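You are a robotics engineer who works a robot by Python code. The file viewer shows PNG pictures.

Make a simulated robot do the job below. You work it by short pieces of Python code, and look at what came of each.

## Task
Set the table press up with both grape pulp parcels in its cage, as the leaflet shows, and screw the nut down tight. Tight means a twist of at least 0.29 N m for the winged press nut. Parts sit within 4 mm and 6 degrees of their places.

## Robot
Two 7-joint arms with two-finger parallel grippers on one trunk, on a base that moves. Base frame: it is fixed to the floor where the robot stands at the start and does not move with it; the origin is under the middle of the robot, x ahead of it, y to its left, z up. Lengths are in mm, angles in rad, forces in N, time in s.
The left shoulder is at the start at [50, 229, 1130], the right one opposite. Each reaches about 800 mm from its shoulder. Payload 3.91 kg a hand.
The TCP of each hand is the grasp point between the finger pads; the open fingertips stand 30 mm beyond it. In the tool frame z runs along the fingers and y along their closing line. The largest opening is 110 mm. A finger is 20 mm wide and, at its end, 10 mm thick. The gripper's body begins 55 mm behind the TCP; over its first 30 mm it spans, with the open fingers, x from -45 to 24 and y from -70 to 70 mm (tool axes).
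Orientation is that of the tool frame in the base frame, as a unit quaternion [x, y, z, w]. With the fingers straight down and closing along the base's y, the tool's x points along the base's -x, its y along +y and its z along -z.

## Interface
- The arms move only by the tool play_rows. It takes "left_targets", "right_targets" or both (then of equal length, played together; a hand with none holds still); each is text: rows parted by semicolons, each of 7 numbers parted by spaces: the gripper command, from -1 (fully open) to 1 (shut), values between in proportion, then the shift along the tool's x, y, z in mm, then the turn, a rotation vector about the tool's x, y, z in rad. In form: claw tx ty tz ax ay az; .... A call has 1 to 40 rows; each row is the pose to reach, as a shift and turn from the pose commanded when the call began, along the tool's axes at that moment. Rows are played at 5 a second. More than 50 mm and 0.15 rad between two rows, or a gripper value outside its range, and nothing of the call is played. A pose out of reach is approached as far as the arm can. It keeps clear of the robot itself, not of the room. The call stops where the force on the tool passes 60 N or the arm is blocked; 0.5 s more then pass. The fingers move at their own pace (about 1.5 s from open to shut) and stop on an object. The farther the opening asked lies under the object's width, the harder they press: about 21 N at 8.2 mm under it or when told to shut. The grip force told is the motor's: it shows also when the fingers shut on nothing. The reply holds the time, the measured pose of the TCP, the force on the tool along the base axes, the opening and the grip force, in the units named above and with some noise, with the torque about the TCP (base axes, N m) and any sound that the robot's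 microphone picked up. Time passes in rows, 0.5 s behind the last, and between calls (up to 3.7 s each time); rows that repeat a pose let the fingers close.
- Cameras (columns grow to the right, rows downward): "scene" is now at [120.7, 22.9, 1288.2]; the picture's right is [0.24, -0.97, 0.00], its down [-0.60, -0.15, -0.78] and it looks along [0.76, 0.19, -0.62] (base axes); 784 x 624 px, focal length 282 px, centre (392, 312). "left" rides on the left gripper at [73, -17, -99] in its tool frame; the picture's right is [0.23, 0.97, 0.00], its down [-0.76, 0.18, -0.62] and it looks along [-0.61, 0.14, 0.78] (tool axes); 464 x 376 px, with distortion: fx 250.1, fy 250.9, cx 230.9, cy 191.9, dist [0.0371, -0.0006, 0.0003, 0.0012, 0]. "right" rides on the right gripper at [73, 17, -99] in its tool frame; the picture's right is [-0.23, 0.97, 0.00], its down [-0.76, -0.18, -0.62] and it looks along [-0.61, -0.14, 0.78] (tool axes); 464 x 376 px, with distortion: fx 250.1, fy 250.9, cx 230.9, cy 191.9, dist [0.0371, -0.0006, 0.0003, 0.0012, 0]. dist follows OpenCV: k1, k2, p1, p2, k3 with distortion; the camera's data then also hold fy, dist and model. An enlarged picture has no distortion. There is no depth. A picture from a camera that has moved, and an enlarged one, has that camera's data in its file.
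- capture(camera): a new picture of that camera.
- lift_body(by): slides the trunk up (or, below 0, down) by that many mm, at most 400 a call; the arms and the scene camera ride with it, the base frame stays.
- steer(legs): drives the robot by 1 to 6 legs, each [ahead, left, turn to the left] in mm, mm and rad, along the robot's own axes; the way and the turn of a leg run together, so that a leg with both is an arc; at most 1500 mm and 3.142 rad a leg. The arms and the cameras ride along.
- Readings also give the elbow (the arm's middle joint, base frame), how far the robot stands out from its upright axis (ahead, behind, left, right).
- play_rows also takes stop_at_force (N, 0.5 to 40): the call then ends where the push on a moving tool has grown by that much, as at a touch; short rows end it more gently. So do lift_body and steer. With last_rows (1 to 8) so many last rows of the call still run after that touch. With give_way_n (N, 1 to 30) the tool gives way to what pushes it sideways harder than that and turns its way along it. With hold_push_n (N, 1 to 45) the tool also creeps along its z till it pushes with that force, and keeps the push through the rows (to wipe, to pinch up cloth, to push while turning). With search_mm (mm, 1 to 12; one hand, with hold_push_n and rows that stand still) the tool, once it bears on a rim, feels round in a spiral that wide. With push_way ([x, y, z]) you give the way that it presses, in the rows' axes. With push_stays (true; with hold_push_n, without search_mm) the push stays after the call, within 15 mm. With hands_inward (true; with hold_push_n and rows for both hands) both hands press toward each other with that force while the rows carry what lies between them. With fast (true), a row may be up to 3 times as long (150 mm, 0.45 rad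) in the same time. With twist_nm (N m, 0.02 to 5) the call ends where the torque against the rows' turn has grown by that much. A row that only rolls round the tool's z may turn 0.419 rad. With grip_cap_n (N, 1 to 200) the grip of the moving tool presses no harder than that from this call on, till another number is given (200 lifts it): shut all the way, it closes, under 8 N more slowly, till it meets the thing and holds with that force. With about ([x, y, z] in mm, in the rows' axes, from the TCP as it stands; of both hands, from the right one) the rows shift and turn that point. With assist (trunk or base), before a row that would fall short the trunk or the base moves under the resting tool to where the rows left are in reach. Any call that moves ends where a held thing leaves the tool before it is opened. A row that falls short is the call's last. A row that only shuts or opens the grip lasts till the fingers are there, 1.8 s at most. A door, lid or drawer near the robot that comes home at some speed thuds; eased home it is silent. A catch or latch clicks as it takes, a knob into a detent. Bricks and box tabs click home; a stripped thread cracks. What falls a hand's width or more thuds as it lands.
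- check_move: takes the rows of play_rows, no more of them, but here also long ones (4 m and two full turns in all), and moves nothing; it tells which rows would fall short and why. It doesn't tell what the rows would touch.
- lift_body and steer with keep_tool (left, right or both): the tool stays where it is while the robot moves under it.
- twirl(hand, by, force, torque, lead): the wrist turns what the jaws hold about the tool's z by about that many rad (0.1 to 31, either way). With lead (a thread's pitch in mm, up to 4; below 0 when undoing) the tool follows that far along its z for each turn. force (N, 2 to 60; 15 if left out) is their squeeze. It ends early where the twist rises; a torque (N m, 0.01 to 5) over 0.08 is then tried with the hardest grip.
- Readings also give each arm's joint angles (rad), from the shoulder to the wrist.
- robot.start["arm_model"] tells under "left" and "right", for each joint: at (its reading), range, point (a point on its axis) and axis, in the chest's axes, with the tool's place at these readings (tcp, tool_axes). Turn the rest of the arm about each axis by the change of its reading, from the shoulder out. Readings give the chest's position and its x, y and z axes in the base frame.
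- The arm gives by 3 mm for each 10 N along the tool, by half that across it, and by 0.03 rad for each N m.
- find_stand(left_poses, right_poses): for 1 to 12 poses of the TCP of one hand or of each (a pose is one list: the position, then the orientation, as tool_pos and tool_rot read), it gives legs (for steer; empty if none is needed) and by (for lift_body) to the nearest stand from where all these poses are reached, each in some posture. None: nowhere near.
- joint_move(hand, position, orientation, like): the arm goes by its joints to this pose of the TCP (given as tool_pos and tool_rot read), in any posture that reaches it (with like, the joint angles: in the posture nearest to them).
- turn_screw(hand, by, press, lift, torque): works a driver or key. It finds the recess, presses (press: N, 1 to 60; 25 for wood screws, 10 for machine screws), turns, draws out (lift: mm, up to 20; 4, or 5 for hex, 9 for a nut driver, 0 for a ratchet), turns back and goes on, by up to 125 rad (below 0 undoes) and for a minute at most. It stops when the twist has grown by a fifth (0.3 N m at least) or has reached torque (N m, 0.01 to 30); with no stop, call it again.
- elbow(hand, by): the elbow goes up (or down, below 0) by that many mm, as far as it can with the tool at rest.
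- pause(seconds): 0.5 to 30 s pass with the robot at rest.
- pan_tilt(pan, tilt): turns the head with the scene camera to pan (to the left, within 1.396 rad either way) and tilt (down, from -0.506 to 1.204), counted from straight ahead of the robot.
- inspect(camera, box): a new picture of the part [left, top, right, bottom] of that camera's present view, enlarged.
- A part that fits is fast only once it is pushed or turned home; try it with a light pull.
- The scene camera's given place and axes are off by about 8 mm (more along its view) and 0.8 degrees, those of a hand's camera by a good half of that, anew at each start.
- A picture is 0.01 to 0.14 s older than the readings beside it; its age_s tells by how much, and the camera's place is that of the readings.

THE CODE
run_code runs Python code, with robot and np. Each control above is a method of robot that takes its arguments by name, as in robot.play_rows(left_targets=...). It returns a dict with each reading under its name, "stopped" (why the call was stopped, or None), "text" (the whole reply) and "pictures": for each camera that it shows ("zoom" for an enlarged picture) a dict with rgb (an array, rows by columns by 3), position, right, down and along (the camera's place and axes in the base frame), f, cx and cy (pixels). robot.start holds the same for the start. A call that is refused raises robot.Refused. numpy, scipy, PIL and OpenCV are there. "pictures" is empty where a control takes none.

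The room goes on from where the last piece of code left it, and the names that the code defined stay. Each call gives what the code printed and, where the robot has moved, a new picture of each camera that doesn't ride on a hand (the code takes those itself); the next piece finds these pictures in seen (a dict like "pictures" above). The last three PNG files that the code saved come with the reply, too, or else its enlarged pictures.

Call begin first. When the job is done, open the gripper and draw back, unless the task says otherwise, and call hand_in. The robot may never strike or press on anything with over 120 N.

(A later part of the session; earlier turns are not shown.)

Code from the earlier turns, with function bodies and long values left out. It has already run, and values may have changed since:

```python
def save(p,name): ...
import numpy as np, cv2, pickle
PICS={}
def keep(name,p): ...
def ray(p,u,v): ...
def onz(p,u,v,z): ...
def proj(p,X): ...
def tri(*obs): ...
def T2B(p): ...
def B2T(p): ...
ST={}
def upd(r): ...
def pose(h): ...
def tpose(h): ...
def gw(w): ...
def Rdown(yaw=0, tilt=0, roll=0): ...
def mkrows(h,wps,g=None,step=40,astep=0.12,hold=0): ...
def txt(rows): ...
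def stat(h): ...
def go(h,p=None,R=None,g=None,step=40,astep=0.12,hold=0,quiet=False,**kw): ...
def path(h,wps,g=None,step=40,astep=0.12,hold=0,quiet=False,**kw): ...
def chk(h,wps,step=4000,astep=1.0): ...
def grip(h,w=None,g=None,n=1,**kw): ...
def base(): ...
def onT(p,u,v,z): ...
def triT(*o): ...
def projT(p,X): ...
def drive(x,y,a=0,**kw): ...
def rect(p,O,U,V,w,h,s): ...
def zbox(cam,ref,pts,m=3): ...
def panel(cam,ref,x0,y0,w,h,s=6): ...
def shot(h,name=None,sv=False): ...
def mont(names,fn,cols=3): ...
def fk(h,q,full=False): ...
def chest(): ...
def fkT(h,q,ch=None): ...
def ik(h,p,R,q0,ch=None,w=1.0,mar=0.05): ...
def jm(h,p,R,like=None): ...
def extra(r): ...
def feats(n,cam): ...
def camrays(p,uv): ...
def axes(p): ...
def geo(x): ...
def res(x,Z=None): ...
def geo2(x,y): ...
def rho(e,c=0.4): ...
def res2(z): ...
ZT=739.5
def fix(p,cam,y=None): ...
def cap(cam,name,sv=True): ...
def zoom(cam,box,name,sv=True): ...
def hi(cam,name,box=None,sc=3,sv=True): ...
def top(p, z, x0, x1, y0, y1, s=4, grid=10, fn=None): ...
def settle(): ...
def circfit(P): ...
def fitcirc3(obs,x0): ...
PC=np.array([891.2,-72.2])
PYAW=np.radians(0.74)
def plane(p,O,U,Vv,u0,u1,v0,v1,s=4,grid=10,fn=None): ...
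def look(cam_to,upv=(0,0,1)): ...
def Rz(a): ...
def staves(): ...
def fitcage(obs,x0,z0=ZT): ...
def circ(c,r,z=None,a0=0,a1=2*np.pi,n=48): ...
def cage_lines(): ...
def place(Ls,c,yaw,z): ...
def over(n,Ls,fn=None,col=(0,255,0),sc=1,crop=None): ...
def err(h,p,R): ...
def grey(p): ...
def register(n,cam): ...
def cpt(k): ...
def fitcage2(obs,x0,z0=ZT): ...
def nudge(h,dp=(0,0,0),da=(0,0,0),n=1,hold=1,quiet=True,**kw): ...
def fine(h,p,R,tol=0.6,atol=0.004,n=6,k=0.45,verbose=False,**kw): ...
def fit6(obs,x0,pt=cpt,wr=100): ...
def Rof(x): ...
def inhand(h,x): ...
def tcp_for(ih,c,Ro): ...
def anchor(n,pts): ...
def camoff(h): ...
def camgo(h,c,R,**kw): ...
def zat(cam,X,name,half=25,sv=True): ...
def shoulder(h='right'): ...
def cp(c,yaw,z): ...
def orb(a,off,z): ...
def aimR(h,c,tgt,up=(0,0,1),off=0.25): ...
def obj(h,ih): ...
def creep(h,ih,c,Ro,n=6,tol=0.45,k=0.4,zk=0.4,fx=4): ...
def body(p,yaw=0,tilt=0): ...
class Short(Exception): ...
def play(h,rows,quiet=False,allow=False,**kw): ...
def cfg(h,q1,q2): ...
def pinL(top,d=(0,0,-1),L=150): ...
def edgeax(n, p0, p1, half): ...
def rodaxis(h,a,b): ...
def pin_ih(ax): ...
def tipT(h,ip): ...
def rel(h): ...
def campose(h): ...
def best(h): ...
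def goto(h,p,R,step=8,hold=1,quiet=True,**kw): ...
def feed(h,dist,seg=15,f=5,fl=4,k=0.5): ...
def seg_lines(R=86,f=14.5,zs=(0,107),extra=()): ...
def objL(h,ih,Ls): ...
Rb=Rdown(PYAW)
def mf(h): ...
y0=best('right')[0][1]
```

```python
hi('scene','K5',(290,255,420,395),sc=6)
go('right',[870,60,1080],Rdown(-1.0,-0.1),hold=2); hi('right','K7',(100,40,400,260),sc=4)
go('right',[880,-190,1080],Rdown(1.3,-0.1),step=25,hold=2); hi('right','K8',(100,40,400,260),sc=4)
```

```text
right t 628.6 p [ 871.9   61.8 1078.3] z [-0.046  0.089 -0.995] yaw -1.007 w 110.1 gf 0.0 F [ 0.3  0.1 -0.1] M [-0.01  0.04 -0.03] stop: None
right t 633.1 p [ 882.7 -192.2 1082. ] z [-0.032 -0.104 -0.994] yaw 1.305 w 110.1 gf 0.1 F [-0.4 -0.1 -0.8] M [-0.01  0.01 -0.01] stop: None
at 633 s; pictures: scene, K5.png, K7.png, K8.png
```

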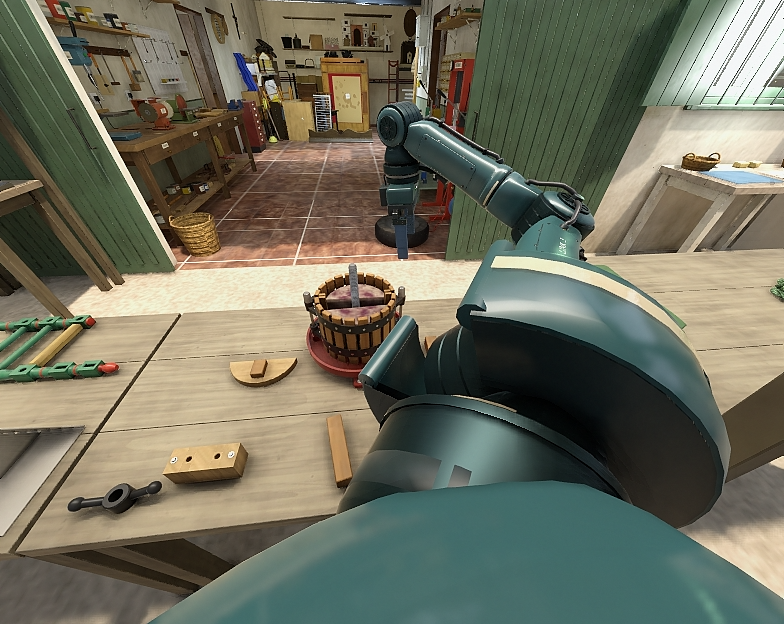

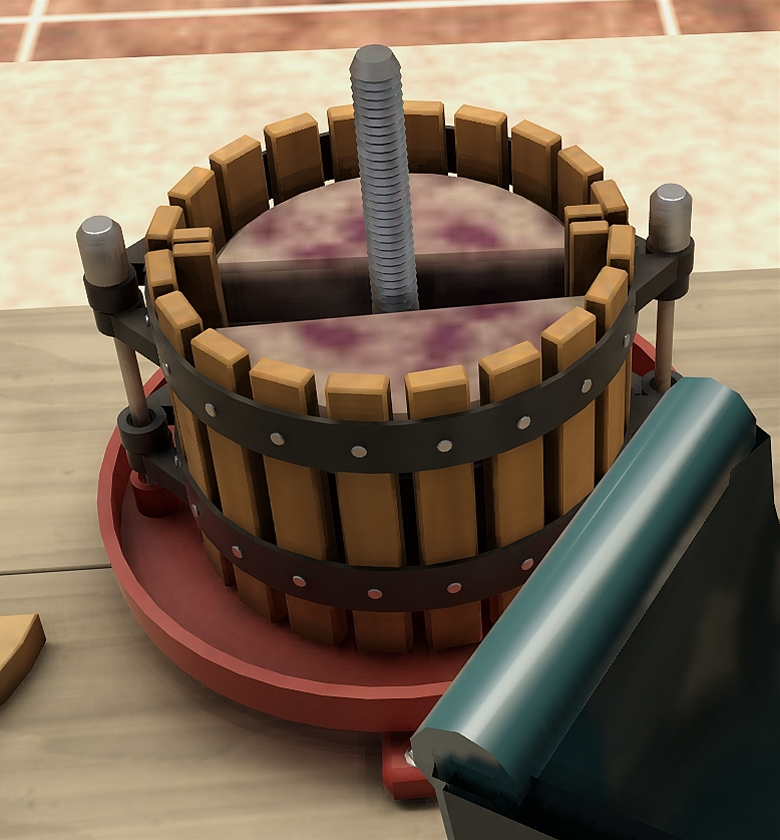

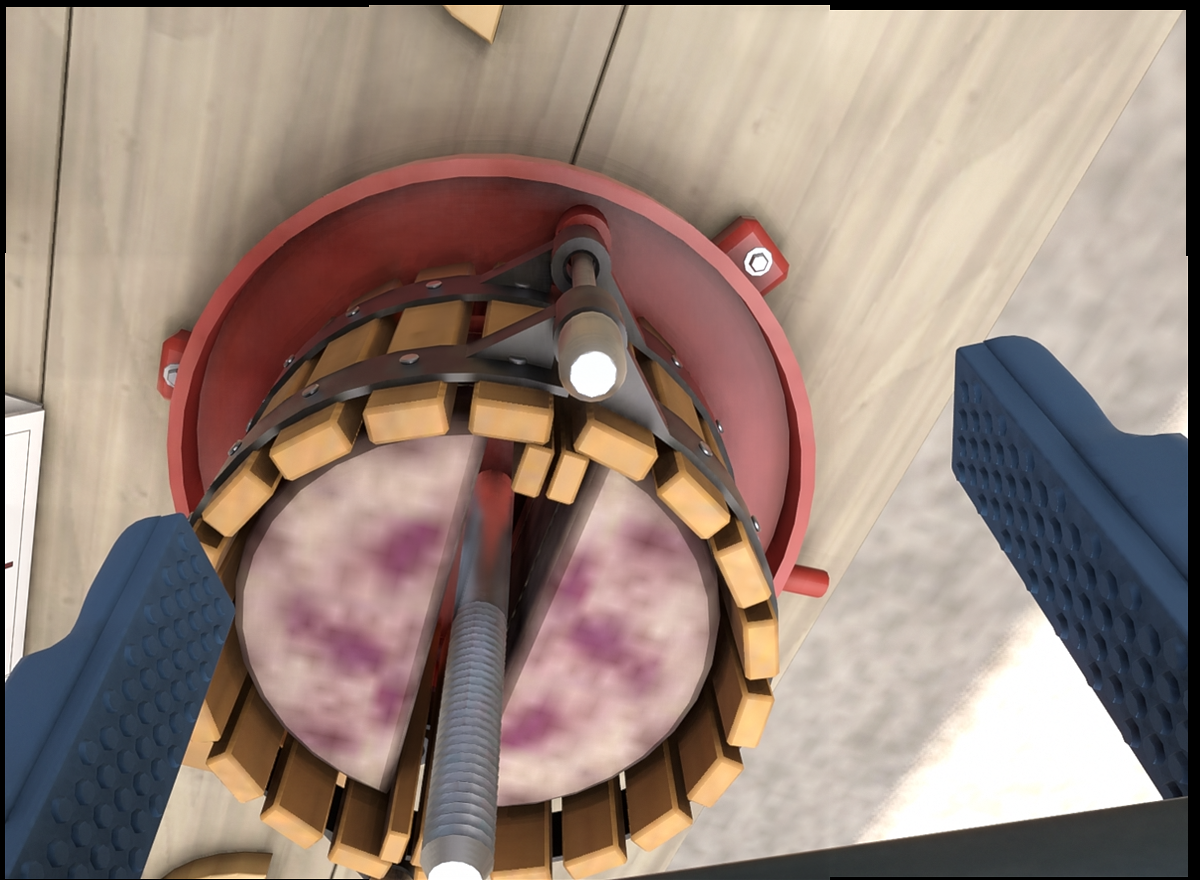

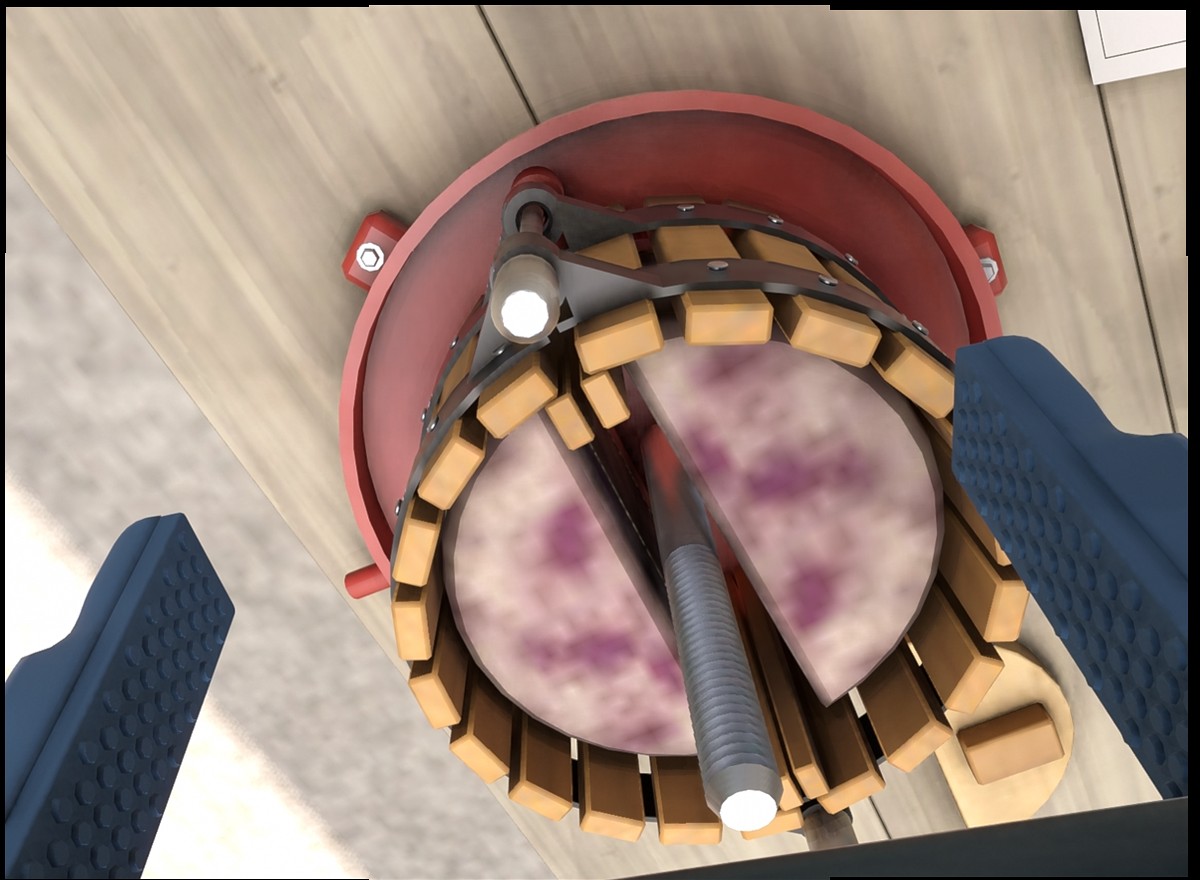

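```python
for nm,a,b in [('nearA',(410,548),(812,595)),('nearB',(352,650),(778,480)),('nearC',(390,700),(707,455)),('farA',(527,728),(568,535)),('farB',(598,640),(602,650)),('finL1',(533,469),(811,779)),('finR1',(394,845),(605,398)),('st10',(510,420),(854,788)),('st9',(407,418),(919,745)),('st8',(311,448),(974,682)),('st1',(358,857),(619,336)),('st2',(294,820),(728,318)),('st3',(238,772),(833,334)),('st far',(615,447),(772,822)),('sp',(457,878),(749,809))]:
    print(nm,triT(('K7',*a),('K8',*b)))
print('pins',triT(('K7',593,375),('K5',99,227)),triT(('K8',525,314),('K5',672,193)))
```

```text
nearA (array([858.132, -47.133, 890.085]), [1.2, 1.2])
nearB (array([851.343, -94.18 , 890.746]), [0.3, 0.3])
nearC (array([ 869.08 , -112.36 ,  889.798]), [0.7, 0.7])
farA (array([ 921.182, -107.374,  890.309]), [0.6, 0.6])
farB (array([931.463, -60.291, 891.035]), [0.5, 0.5])
finL1 (array([883.551,   6.468, 917.945]), [0.8, 0.8])
finR1 (array([ 885.712, -155.111,  918.297]), [0.7, 0.7])
st10 (array([872.082,  18.195, 917.283]), [1.3, 1.3])
st9 (array([845.308,   9.079, 917.2  ]), [0.7, 0.7])
st8 (array([821.643,  -9.051, 916.94 ]), [0.9, 0.9])
st1 (array([ 874.898, -168.412,  916.091]), [0.7, 0.7])
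st2 (array([ 847.502, -158.745,  915.013]), [1.2, 1.2])
st3 (array([ 823.955, -141.621,  915.527]), [0.9, 0.9])
st far (array([903.319,  20.501, 917.502]), [0.8, 0.8])
sp (array([ 890.762,  -72.235, 1001.594]), [1.1, 1.1])
pins (array([888.701,  41.643, 926.791]), [0.5, 0.5]) (array([ 891.368, -190.037,  928.994]), [1.1, 1.1])
at 633 s; pictures: none, as the robot has not moved
```

```python
Rc=Rdown(np.pi/2+PYAW)
go('right',[800,-100,1060],Rc,g=gw(34),step=20,hold=1)
goto('right',[793.5,-76,965],Rc,step=12); goto('right',[794,-76,926],Rc,step=5,stop_at_force=3)
grip('right',g=1); settle(); stat('right'); p0=best('right')[0]; print(p0)
for i in range(10):
    nudge('right',[0,0.9,0],hold=3); p=best('right')[0]; print((p-p0).round(1),mf('right'),B2T(ST['right_torque']).round(2))
    if p[1]-p0[1]>2.2 or abs(mf('right')[1])>13: break
```

```text
right t 635.1 p [ 798.7  -98.6 1060.3] z [-0.002  0.006 -1.   ] yaw 1.578 w 33.8 gf 0.0 F [-0.3  0.2  0.2] M [ 0.03  0.01 -0.02] stop: None
  goto right [791.9 -75.4 965.4] err [ 1.6 -0.6 -0.4] [-0.004  0.005 -0.002] F [ 0.4  0.  -0.7]
  goto right [794.2 -76.8 925. ] err [-0.2  0.8  1. ] [ 0.005 -0.004 -0.002] F [-0.1 -0.6  0.3]
right t 640.3 p [795.  -76.7 924.1] z [-0.002 -0.004 -1.   ] yaw 1.589 w 14.1 gf 21.1 F [ 2.7 -0.6  0.8] M [-0.01 -0.14  0.14] stop: None
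right t 640.8 p [795.  -76.6 924.1] z [ 0.001 -0.004 -1.   ] yaw 1.592 w 14.1 gf 20.7 F [ 2.3 -0.4  0. ] M [ 0.06 -0.07  0.18] stop: None
[795.049 -76.662 924.415]
[-0.  0. -0.] [ 2.8 -0.6  0.6] [ 0.04 -0.12  0.2 ]
[-0.7  0.1 -0. ] [ 2.1 -3.3 -0. ] [ 0.08 -0.14  0.21]
[-0.6  0.6  0.5] [ 1.5 -4.4 -1.9] [ 0.   -0.14  0.22]
[ 0.2  1.6 -0.3] [ 1.6 -5.7 -0.7] [ 0.01 -0.17  0.19]
[-0.2  3.   0.2] [ 2.1 -5.1 -1.9] [ 0.02 -0.17  0.06]
at 645 s; pictures: scene
```

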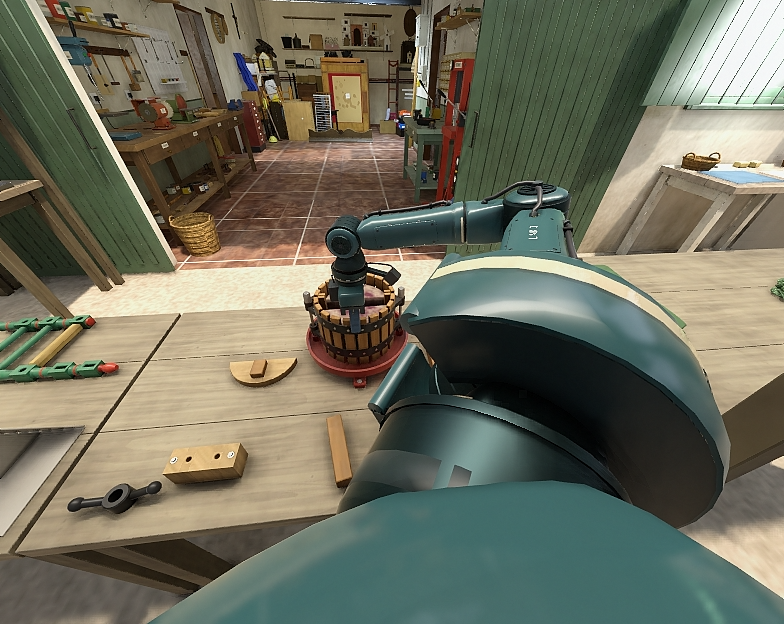

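```python
nudge('right',[0.5,-1.5,0],hold=3); print(mf('right'))
grip('right',32); nudge('right',[0,0,135],n=10)
def lookdown(z=881,fn='a.png'):
    go('right',[830,-72,1100],Rdown(0.25,-0.1),g=-1,quiet=True)
    camgo('right',[860,-72,1240],Rdown(0.25,-0.3),hold=2,quiet=True); hi('right','K6',(150,20,350,195),sc=5,sv=False)
    top('K6',z,780,1005,-200,55,s=4.5,fn=fn)
lookdown()
```

```text
[ 0.2 -2.4  0.2]
right t 647.0 p [795.3 -71.  925.6] z [ 0.  0. -1.] yaw 1.588 w 32.4 gf 0.0 F [-0.1 -0.5  0. ] M [ 0.01 -0.02 -0.04] stop: None
at 654 s; pictures: scene, a.png
```

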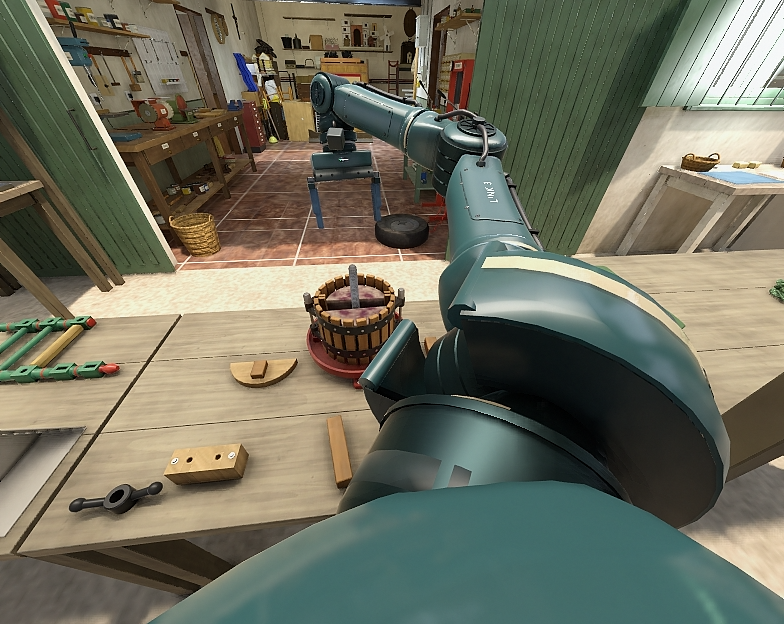

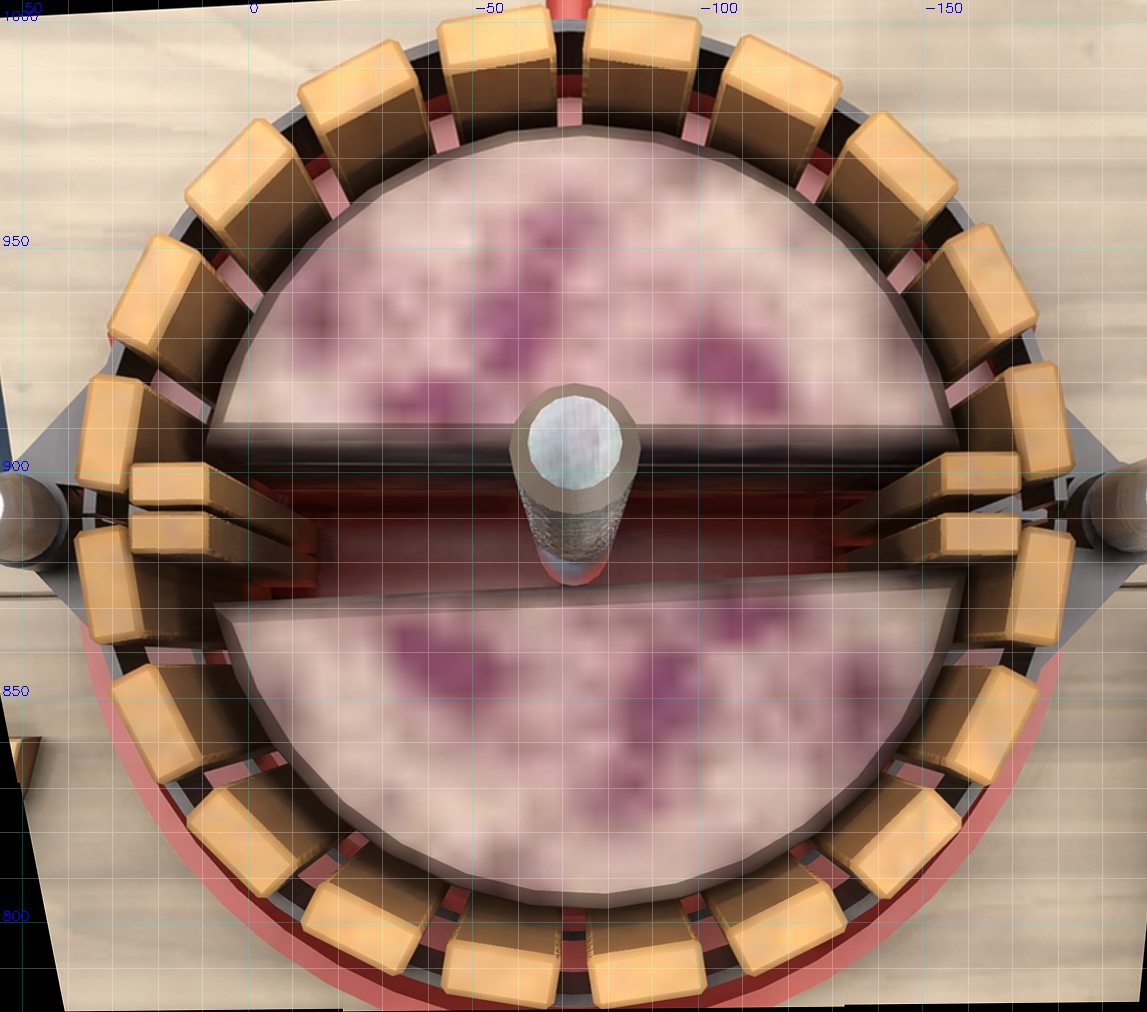

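```python
go('right',[815,-75,1060],Rb,g=gw(4),step=20,hold=3)
goto('right',[828,-76,960],Rb,step=12); goto('right',[829,-76,925],Rb,step=5,stop_at_force=3)
nudge('right',[0,0,-10],n=10,stop_at_force=3)
for i in range(8):
    nudge('right',[0,0,-1.5],hold=3)
    if mf('right')[2]>15: break
print(best('right')[0].round(1),mf('right'))
zoom('scene',[300,265,420,360],'T0'); print(projT('T0',[[858,-45,890],[869,-110,890]]))
```

```text
right t 655.4 p [ 815.4  -74.5 1057.5] z [ 0.004 -0.004 -1.   ] yaw 0.017 w 3.0 gf 0.0 F [ 0.6  0.5 -0.1] M [-0.05  0.01 -0.01] stop: None
  goto right [825.4 -77.3 960. ] err [ 2.6  1.3 -0. ] [-0.002  0.001  0.004] F [-0.1 -1.   0.4]
  goto right [829.9 -74.9 925.2] err [-0.9 -1.1 -0.2] [-0.002  0.001  0.004] F [0.3 0.3 0.1]
right t 661.6 p [830.6 -75.6 921.1] z [ 0.     0.002 -1.   ] yaw 0.009 w 3.0 gf 0.0 F [ 0.4 -0.6 -0.3] M [0.   0.01 0.01] stop: stopped in row 7 (right hand): the force on the tool changed by as much as was asked; the commanded pose now lies on the row's line, as far along as the tool got
  >> stopped in row 7 (right hand): the force on the tool changed by as much as was asked; the commanded pose now lies on the row's line, as far along as the tool got
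[829.6 -75.  920.8] [-2.8 -5.9 17.8]
[[288.159 310.296]
 [459.517 282.899]]
at 666 s; pictures: scene, T0.png
```

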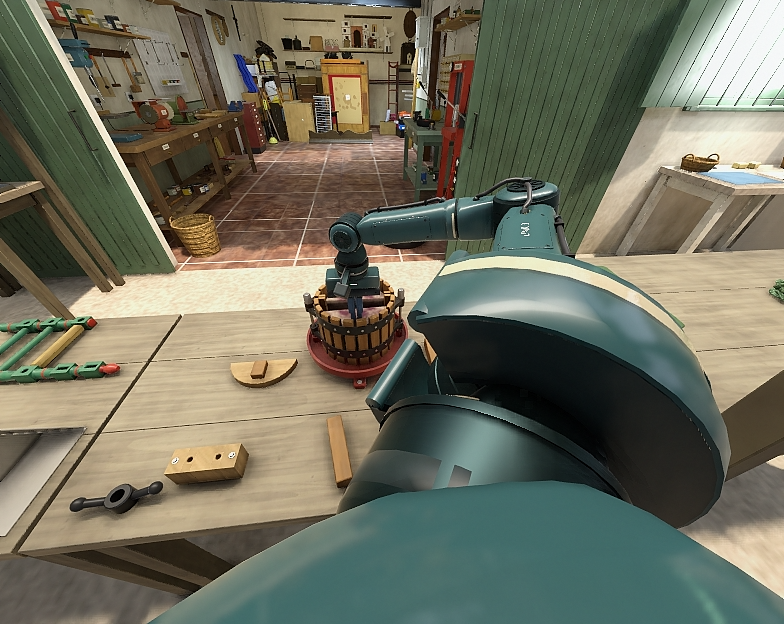

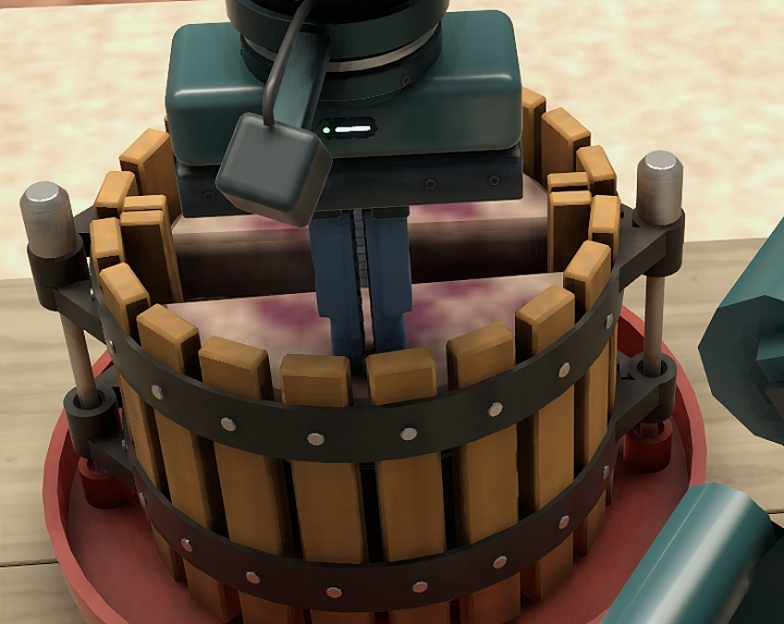

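```python
def tm(a,b,box,m=20):
    A=cv2.GaussianBlur(PICS[a]['rgb'],(0,0),1).astype(np.float32); B=cv2.GaussianBlur(PICS[b]['rgb'],(0,0),1).astype(np.float32); l,t,r,bo=box
    s=cv2.matchTemplate(B[t-m:bo+m,l-m:r+m],A[t:bo,l:r],cv2.TM_CCOEFF_NORMED); j,i=np.unravel_index(s.argmax(),s.shape)
    f=lambda a,b,c:(a-c)/(2*(a-2*b+c))
    return np.array([i-m+(f(*s[j,i-1:i+2]) if 0<i<2*m else 0),j-m+(f(*s[j-1:j+2,i]) if 0<j<2*m else 0)])
def track():
    zoom('scene',[300,265,420,360],'T1',False)
    ref=tm('T0','T1',(45,470,120,560)); sp=tm('T0','T1',(240,290,304,330)); cg=tm('T0','T1',(280,350,440,450))
    return (-(sp-ref)/2.9).round(1),(-(cg-ref)/3.2).round(1)
for i in range(8):
    nudge('right',[0.1,0.7,0],hold=3); s,c=track(); print(s,c,mf('right'),best('right')[0].round(1))
    if s[0]>2.3: break
```

```text
[-0.   0.1] [0.1 0.1] [-3.3 -8.2 18. ] [829.5 -75.  920.9]
[-0.   0.1] [0.  0.1] [-2.9 -8.  17.8] [829.5 -74.9 920.9]
[-0.1  0.1] [0.1 0.1] [-3.6 -9.2 17.8] [830.3 -74.  920.5]
[-0.1  0.1] [0.1 0.1] [-3.4 -9.2 18.2] [830.3 -74.  920.5]
[-0.   0.1] [0.1 0.1] [-3.4 -9.4 18.3] [830.3 -74.  920.5]
[-0.   0.2] [0.2 0.2] [ -3.5 -10.5  18.1] [830.3 -73.9 920.4]
[-0.   0.2] [0.1 0.2] [ -3.3 -10.1  18.8] [830.3 -73.9 920.4]
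[0.6 0.2] [0.2 0.2] [ -5.4 -11.4  18.2] [830.3 -72.9 920.3]
at 673 s; pictures: scene, 1115_zoom.png, 1118_zoom.png, 1121_zoom.png
```

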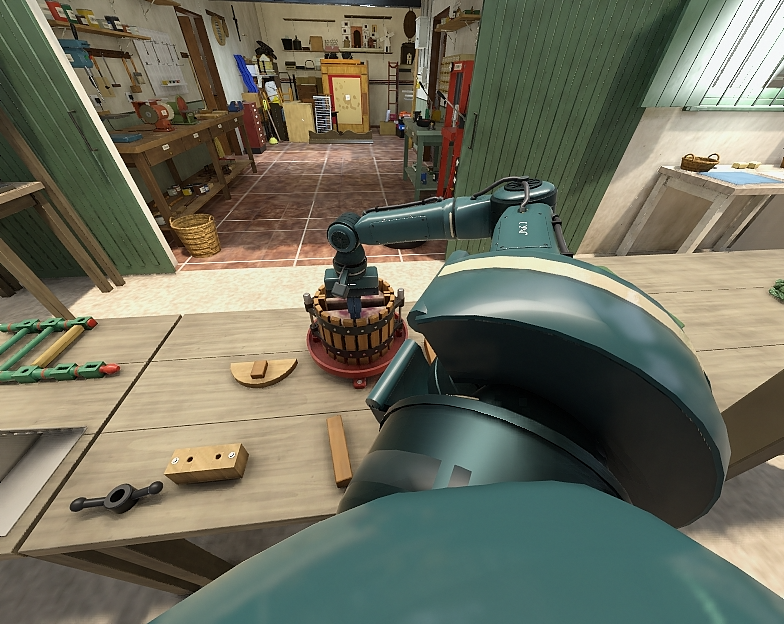

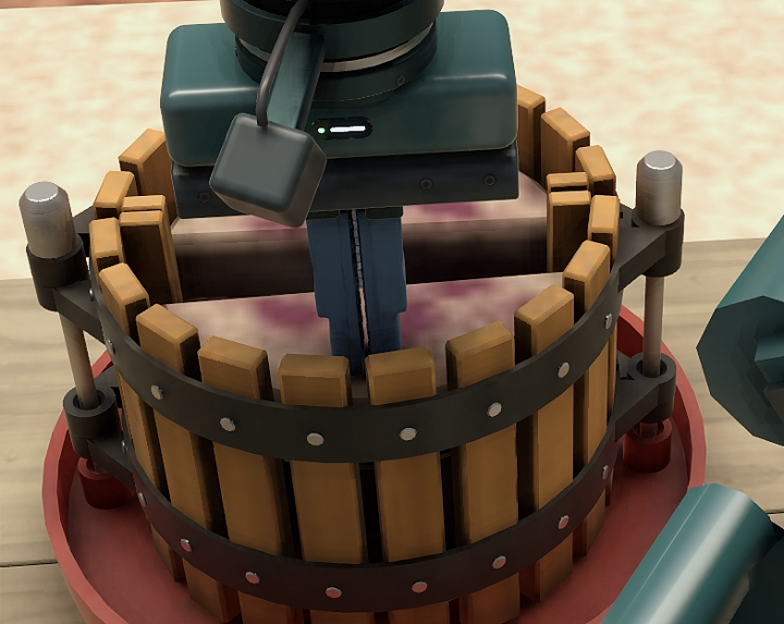

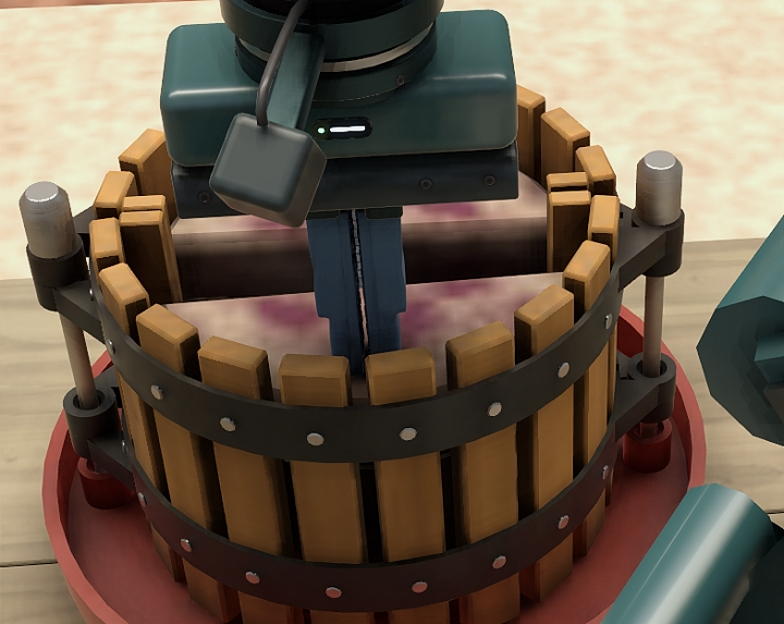

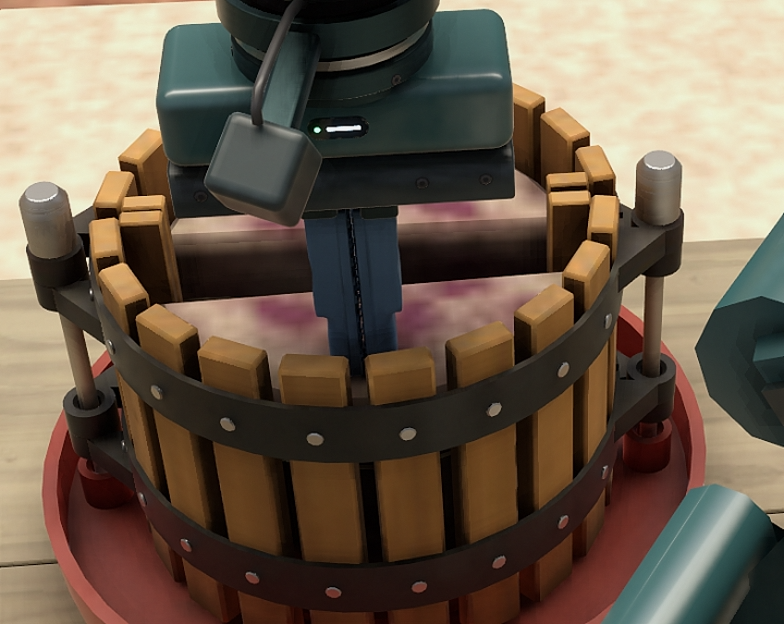

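```python
for i in range(8):
    nudge('right',[-0.4,0.7,0],hold=3); s,c=track(); print(s,c,mf('right'),best('right')[0].round(1))
    if s[0]>2.2: break
F=mf('right'); nudge('right',[F[0]*0.3,F[1]*0.3,F[2]*0.35],n=4,hold=3); print(mf('right'),track())
nudge('right',[-2,0,135],n=10); lookdown()
```

```text
[6.1 0.5] [-0.1 -0.1] [-2.  -4.5 16.2] [831.  -67.  920.6]
[1.7 1.7 2.5] (array([5.6, 0.6]), array([-0.3, -0.2]))
at 681 s; pictures: scene, a.png
```

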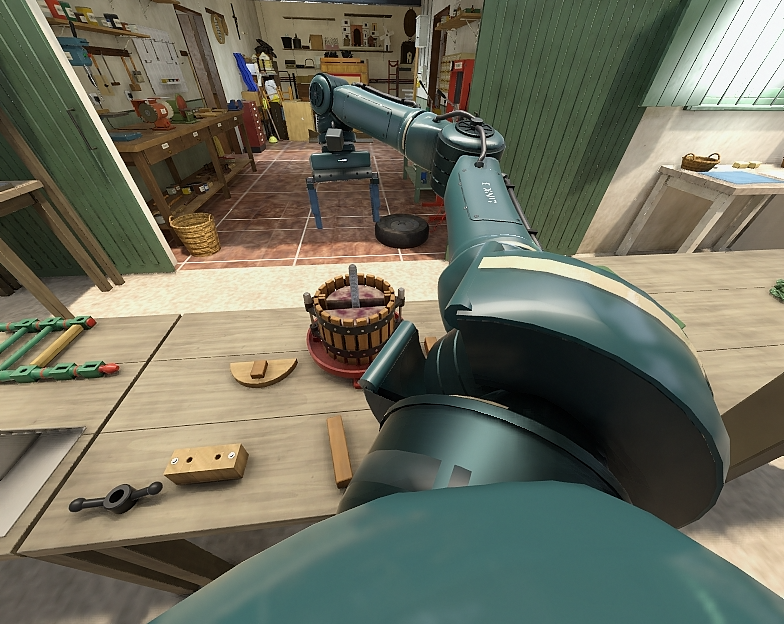

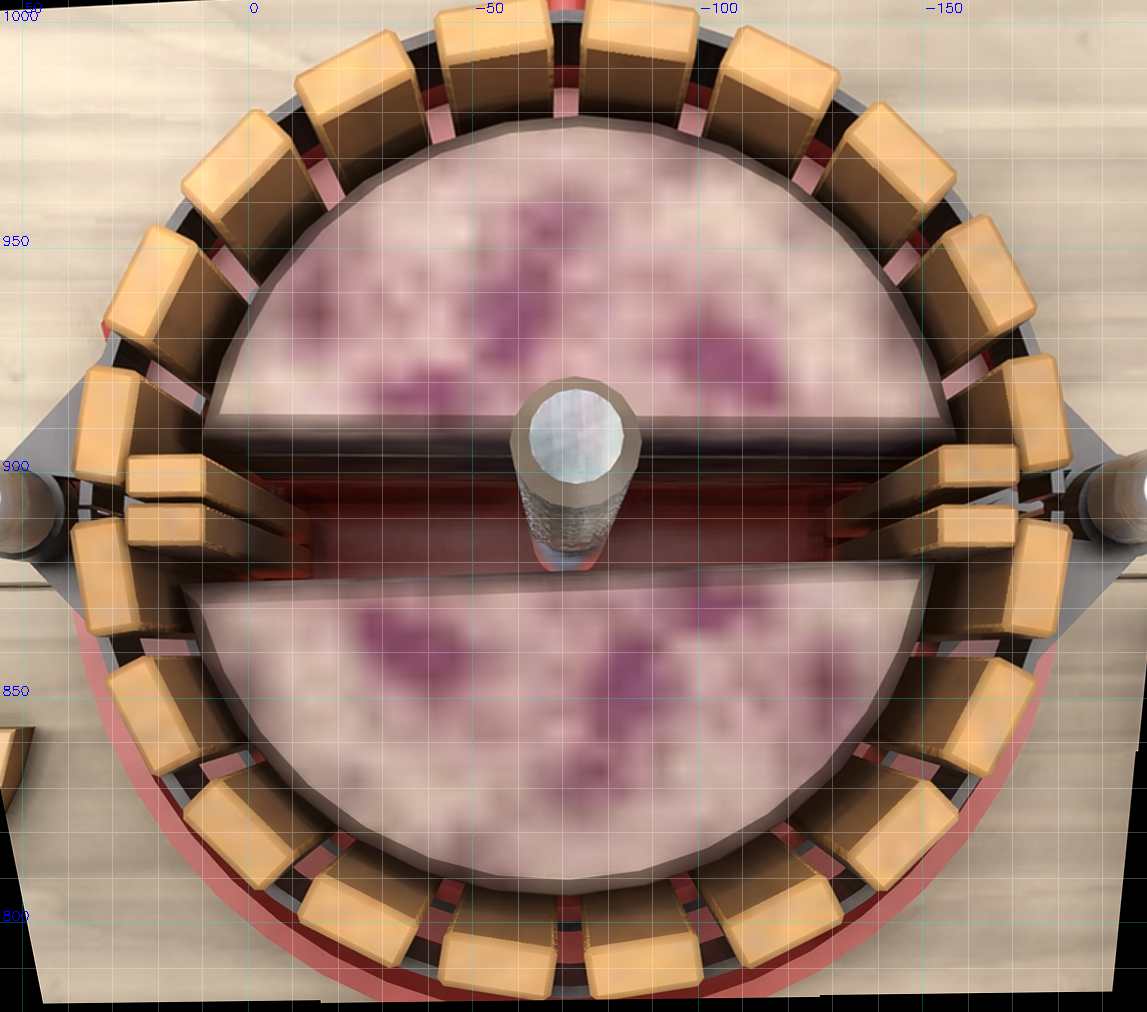

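```python
path('right',[([850,100,1080],Rdown(0.8)),([800,130,930],Rdown(1.3,0))],step=30,hold=2); base(); hi('right','L1',(100,0,400,240),sc=3)
go('right',[790,177,900],Rdown(0,0.1),step=25,hold=2); base(); hi('right','L2',(60,0,400,240),sc=3)
```

```text
right t 683.8 p [799.4 126.6 929.7] z [ 0.005 -0.009 -1.   ] yaw 1.303 w 109.9 gf 0.1 F [0.5 0.3 0.7] M [-0.03 -0.    0.03] stop: None
base T [ 214.9 -113.5] hd 0.998 chest z 1185.8 out [567.0, 295.0, 571.0, 532.0] travel [-405.0, 98.0] elb [-129.  295. 1265.] [ 741. -154. 1207.]
right t 686.5 p [790.4 176.7 899.6] z [ 0.097  0.002 -0.995] yaw -0.004 w 109.9 gf 0.0 F [ 0.  -0.3  0.7] M [ 0.    0.01 -0.01] stop: None
base T [ 214.9 -113.5] hd 0.998 chest z 1181.2 out [622.0, 295.0, 570.0, 495.0] travel [-405.0, 98.0] elb [-123.  296. 1268.] [ 730. -102. 1197.]
at 687 s; pictures: scene, L1.png, L2.png
```

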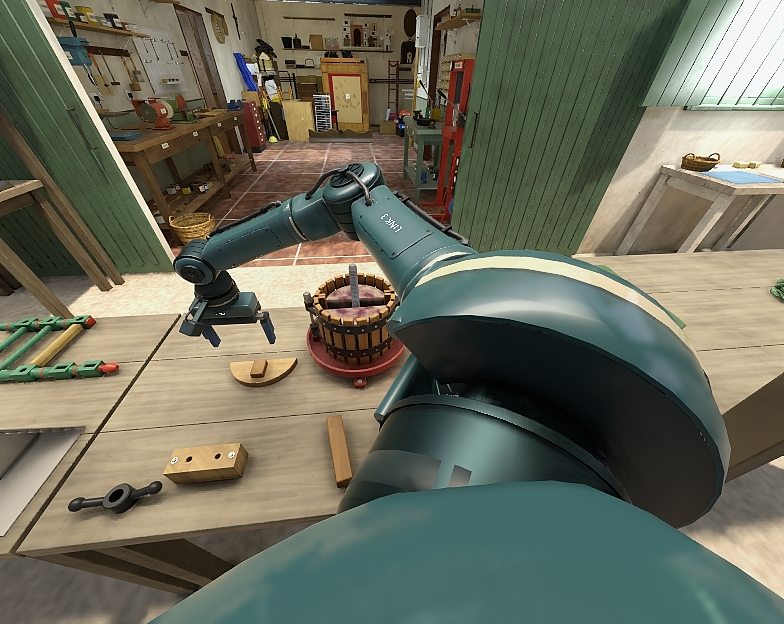

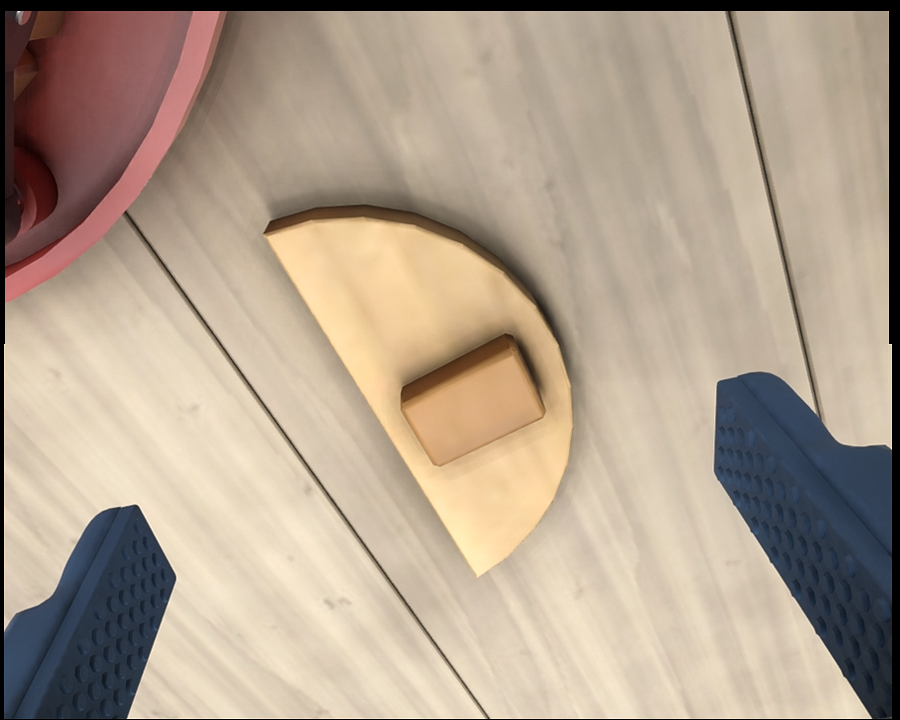

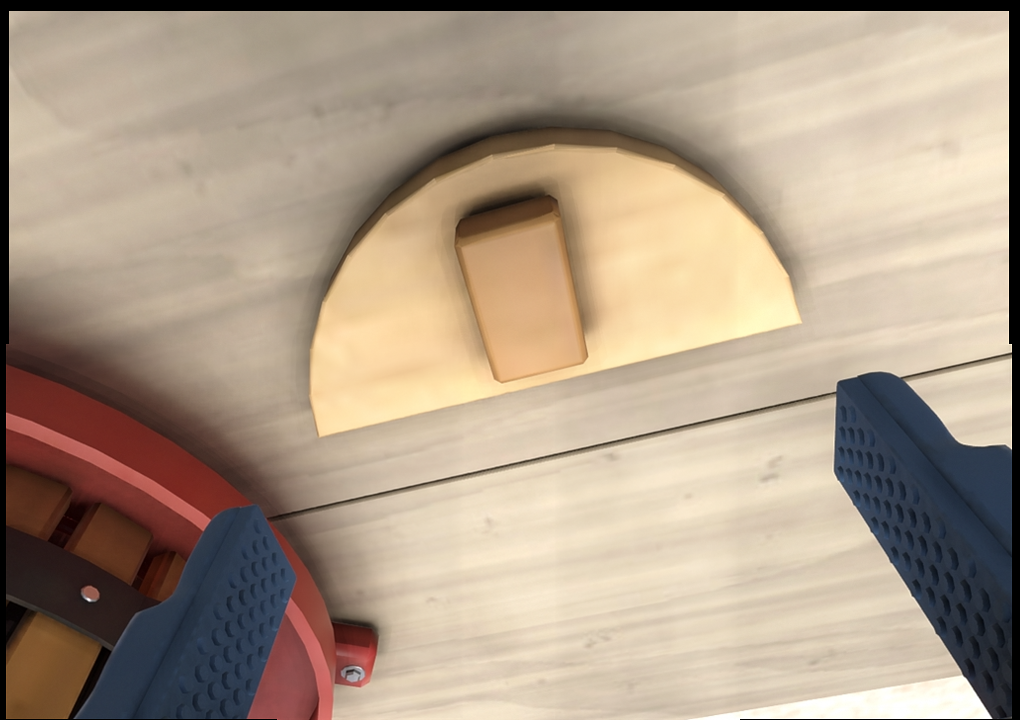

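```python
P=[triT(('L1',*a),('L2',*b)) for a,b in [((264,234),(318,437)),((478,577),(801,322)),((404,410),(500,380)),((438,464),(585,360)),((512,349),(460,246)),((543,415),(556,220))]]
for x in P: print(x)
print('apex',onT('L2',497,155,754.5), 'knob foot',onT('L2',462,219,754.5),onT('L1',402,388,754.5),'bottom',onT('L1',270,221,ZT))
def box_lines(x0,x1,y0,y1,z0,z1):
    r=lambda z:np.array([[x0,y0,z],[x1,y0,z],[x1,y1,z],[x0,y1,z],[x0,y0,z]],float)
    return [r(z0),r(z1)]
BL=seg_lines(85,12.6,(0,15))+box_lines(24,71,-15,15,15,32)
mid=(P[0][0]+P[1][0])/2; d=P[1][0]-P[0][0]; YB1=np.arctan2(d[1],d[0])+np.pi/2; PB1=mid[:2]-12.6*np.array([np.cos(YB1),np.sin(YB1)]); print(PB1,np.degrees(YB1))
Ls=place(BL,PB1,YB1,ZT); mont([over('L1',Ls,crop=(200,150,700,600)),over('L2',Ls,crop=(280,80,830,480))],'m.png',2)
```

```text
(array([834.084,  93.307, 761.167]), [0.1, 0.1])
(array([832.805, 259.169, 761.075]), [0.3, 0.3])
(array([819.121, 163.299, 778.657]), [0.5, 0.5])
(array([819.026, 189.691, 777.726]), [0.0, 0.0])
(array([777.199, 162.234, 776.87 ]), [0.3, 0.3])
(array([776.675, 189.149, 778.626]), [0.1, 0.1])
apex [764.09  176.501 754.5  ] knob foot [778.078 162.254 754.5  ] [821.381 165.681 754.5  ] bottom [835.65   93.887 739.5  ]
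[846.044 176.335] 180.4420259829729
at 687 s; pictures: m.png
```

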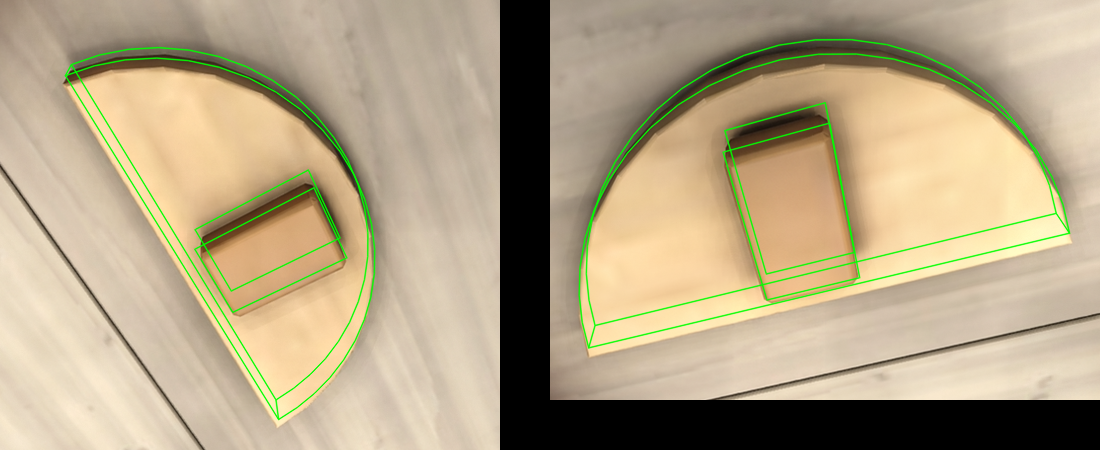

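```python
for n,a,b in(('L1',(264,234),(478,577)),('L2',(318,437),(801,322))): print(onT(n,*a,757.5),onT(n,*b,757.5))
PB1=np.array([847.5,177.2]); YB1=np.radians(180.3)
LEAN=0.2; Rg=Rdown(YB1-np.pi,LEAN)
tipc=np.r_[PB1+Rz(YB1)[:2,:2]@[47,0],770]; gp=tipc-30*Rg[:,2]
go('right',gp+[0,0,30],Rg,g=gw(52),step=15,hold=2); goto('right',gp,Rg,step=5,stop_at_force=3)
nudge('right',[0,0,-18],n=12,stop_at_force=3); p,R=best('right'); zb=(p+R@[-10,0,30])[2]; print('touch z',zb); base()
nudge('right',[0,0,2],hold=1); grip('right',g=1); settle(); stat('right'); PG,RGm=best('right')
hi('right','L3',(60,0,400,260),sc=2,sv=False)
nudge('right',[0,0,15],n=5,hold=3); print(mf('right')); hi('right','L4',(60,0,400,260),sc=2,sv=False); mont(['L3','L4'],'m.png',2)
```

```text
[835.165  93.878 757.5  ] [834.016 262.207 757.5  ]
[836.111  91.709 757.5  ] [834.538 260.074 757.5  ]
right t 688.0 p [795.5 177.2 828.3] z [ 0.202  0.001 -0.979] yaw 0.010 w 51.4 gf 0.0 F [0.4 0.  0.3] M [-0.   -0.02  0.03] stop: None
  goto right [793.9 177.3 799.8] err [ 0.7 -0.4 -0.4] [-0.002 -0.004 -0.002] F [ 0.  -0.5 -0.3]
right t 691.7 p [794.7 178.3 791.8] z [ 0.194  0.002 -0.981] yaw 0.006 w 51.4 gf 0.2 F [0.2 0.4 0. ] M [-0.03 -0.    0.  ] stop: stopped in row 8 (right hand): the force on the tool changed by as much as was asked; the commanded pose now lies on the row's line, as far along as the tool got
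  >> stopped in row 8 (right hand): the force on the tool changed by as much as was asked; the commanded pose now lies on the row's line, as far along as the tool got
touch z 763.4537202554483
base T [ 214.9 -113.5] hd 0.998 chest z 1179.7 out [613.0, 295.0, 570.0, 469.0] travel [-400.0, 103.0] elb [-123.  299. 1261.] [ 716.  -68. 1141.]
right t 693.0 p [794.3 178.2 794.4] z [ 0.194  0.002 -0.981] yaw 0.006 w 29.6 gf 20.9 F [-0.6  0.2  0.6] M [-0.03 -0.05 -0.01] stop: None
right t 693.5 p [794.3 178.2 794.4] z [ 0.194  0.002 -0.981] yaw 0.006 w 29.3 gf 21.7 F [-0.4 -0.5  0.2] M [-0.02  0.01  0.05] stop: None
[-0.3  0.3 -1.3]
at 695 s; pictures: scene, m.png
```

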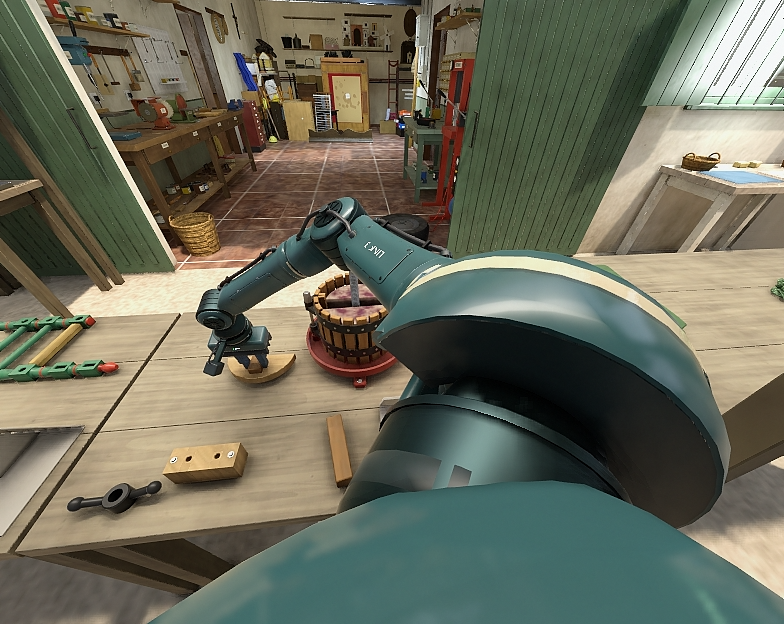

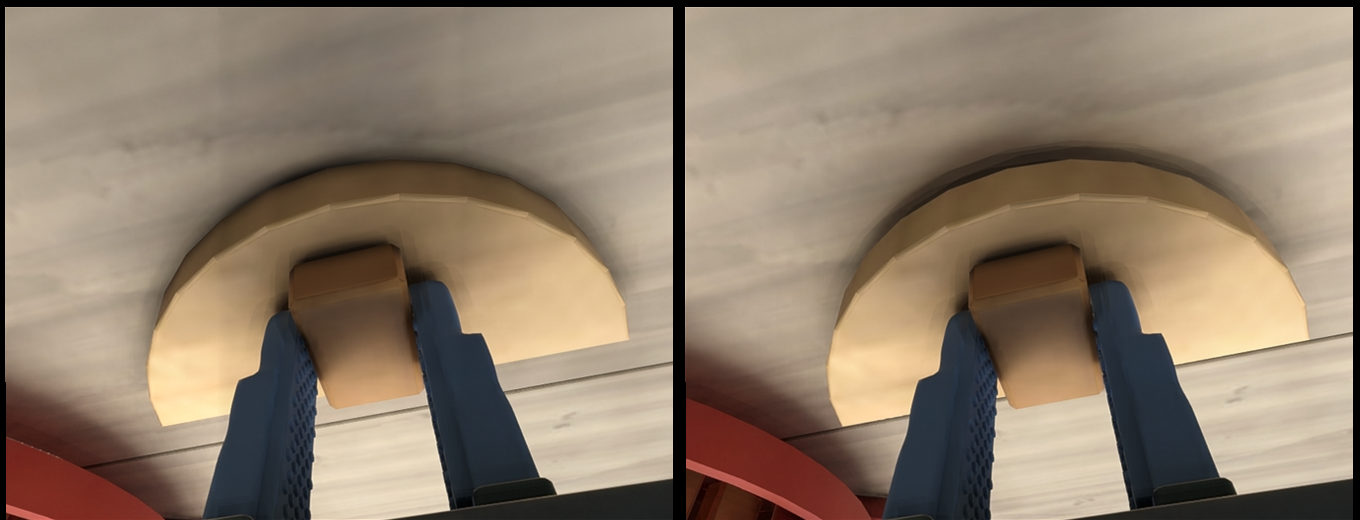

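```python
BL=seg_lines(84.5,12.6,(0,20.5))+box_lines(25,71,-15,15,20.5,38)
def board_ih(n,a,b,PG,RGm):
    A=onT(n,*a,760); B=onT(n,*b,760); d=B-A; yaw=np.arctan2(d[1],d[0])+np.pi/2; c=(A+B)[:2]/2-12.6*np.array([np.cos(yaw),np.sin(yaw)])
    print('chord',np.linalg.norm(d).round(1),c.round(1),np.degrees(yaw).round(2)); ih=(RGm.T@(np.r_[c,ZT]-PG),RGm.T@Rz(yaw)); print(ih[0]); return ih
ID1=board_ih('L3',(161,426),(628,339),PG,RGm)
ID1=(ID1[0]*[1,0.3,1],ID1[1])
nudge('right',[-30,0,205],n=12,hold=0)
p,R=tcp_for(ID1,[*(PC+Rz(PYAW)[:2,:2]@[-25,0]),955],Rz(np.pi+PYAW)); print(p)
path('right',[([770,20,1012],R),(p,R)],step=20,hold=1)
p,R=tcp_for(ID1,[*(PC+Rz(PYAW)[:2,:2]@[-1.5,0]),926],Rz(np.pi+PYAW)); goto('right',p+[-4,0,15],R,step=8,stop_at_force=3); goto('right',p,R,step=4,stop_at_force=3); base()
hi('right','L4',(40,40,420,260),sc=2,sv=False); hi('scene','K5',(290,245,420,360),sc=5,sv=False)
Ls=objL('right',ID1,BL); mont([over('L4',Ls),over('K5',Ls)],'m.png',2)
```

```text
chord 164.4 [844.9 179.3] 180.37
[-39.377   0.775  62.568]
[ 815.369  -73.503 1008.67 ]
right t 701.3 p [ 815.   -72.  1011.4] z [ 0.196  0.004 -0.981] yaw 0.007 w 29.3 gf 20.8 F [-0.9  0.1 -1.2] M [ 0.02  0.02 -0.01] stop: None
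  goto right [834.8 -72.9 992.3] err [ 0.1 -0.3  2.4] [-0.003 -0.001 -0.004] F [-0.3  0.3 -1.5]
  goto right [839.1 -72.6 980.7] err [-0.2 -0.6 -1.1] [-0.003 -0.001 -0.003] F [ 0.   0.1 -1.5]
base T [ 214.9 -113.5] hd 0.998 chest z 1183.1 out [427.0, 295.0, 570.0, 595.0] travel [-400.0, 103.0] elb [-124.  295. 1265.] [ 702. -357. 1180.]
at 704 s; pictures: scene, m.png
```

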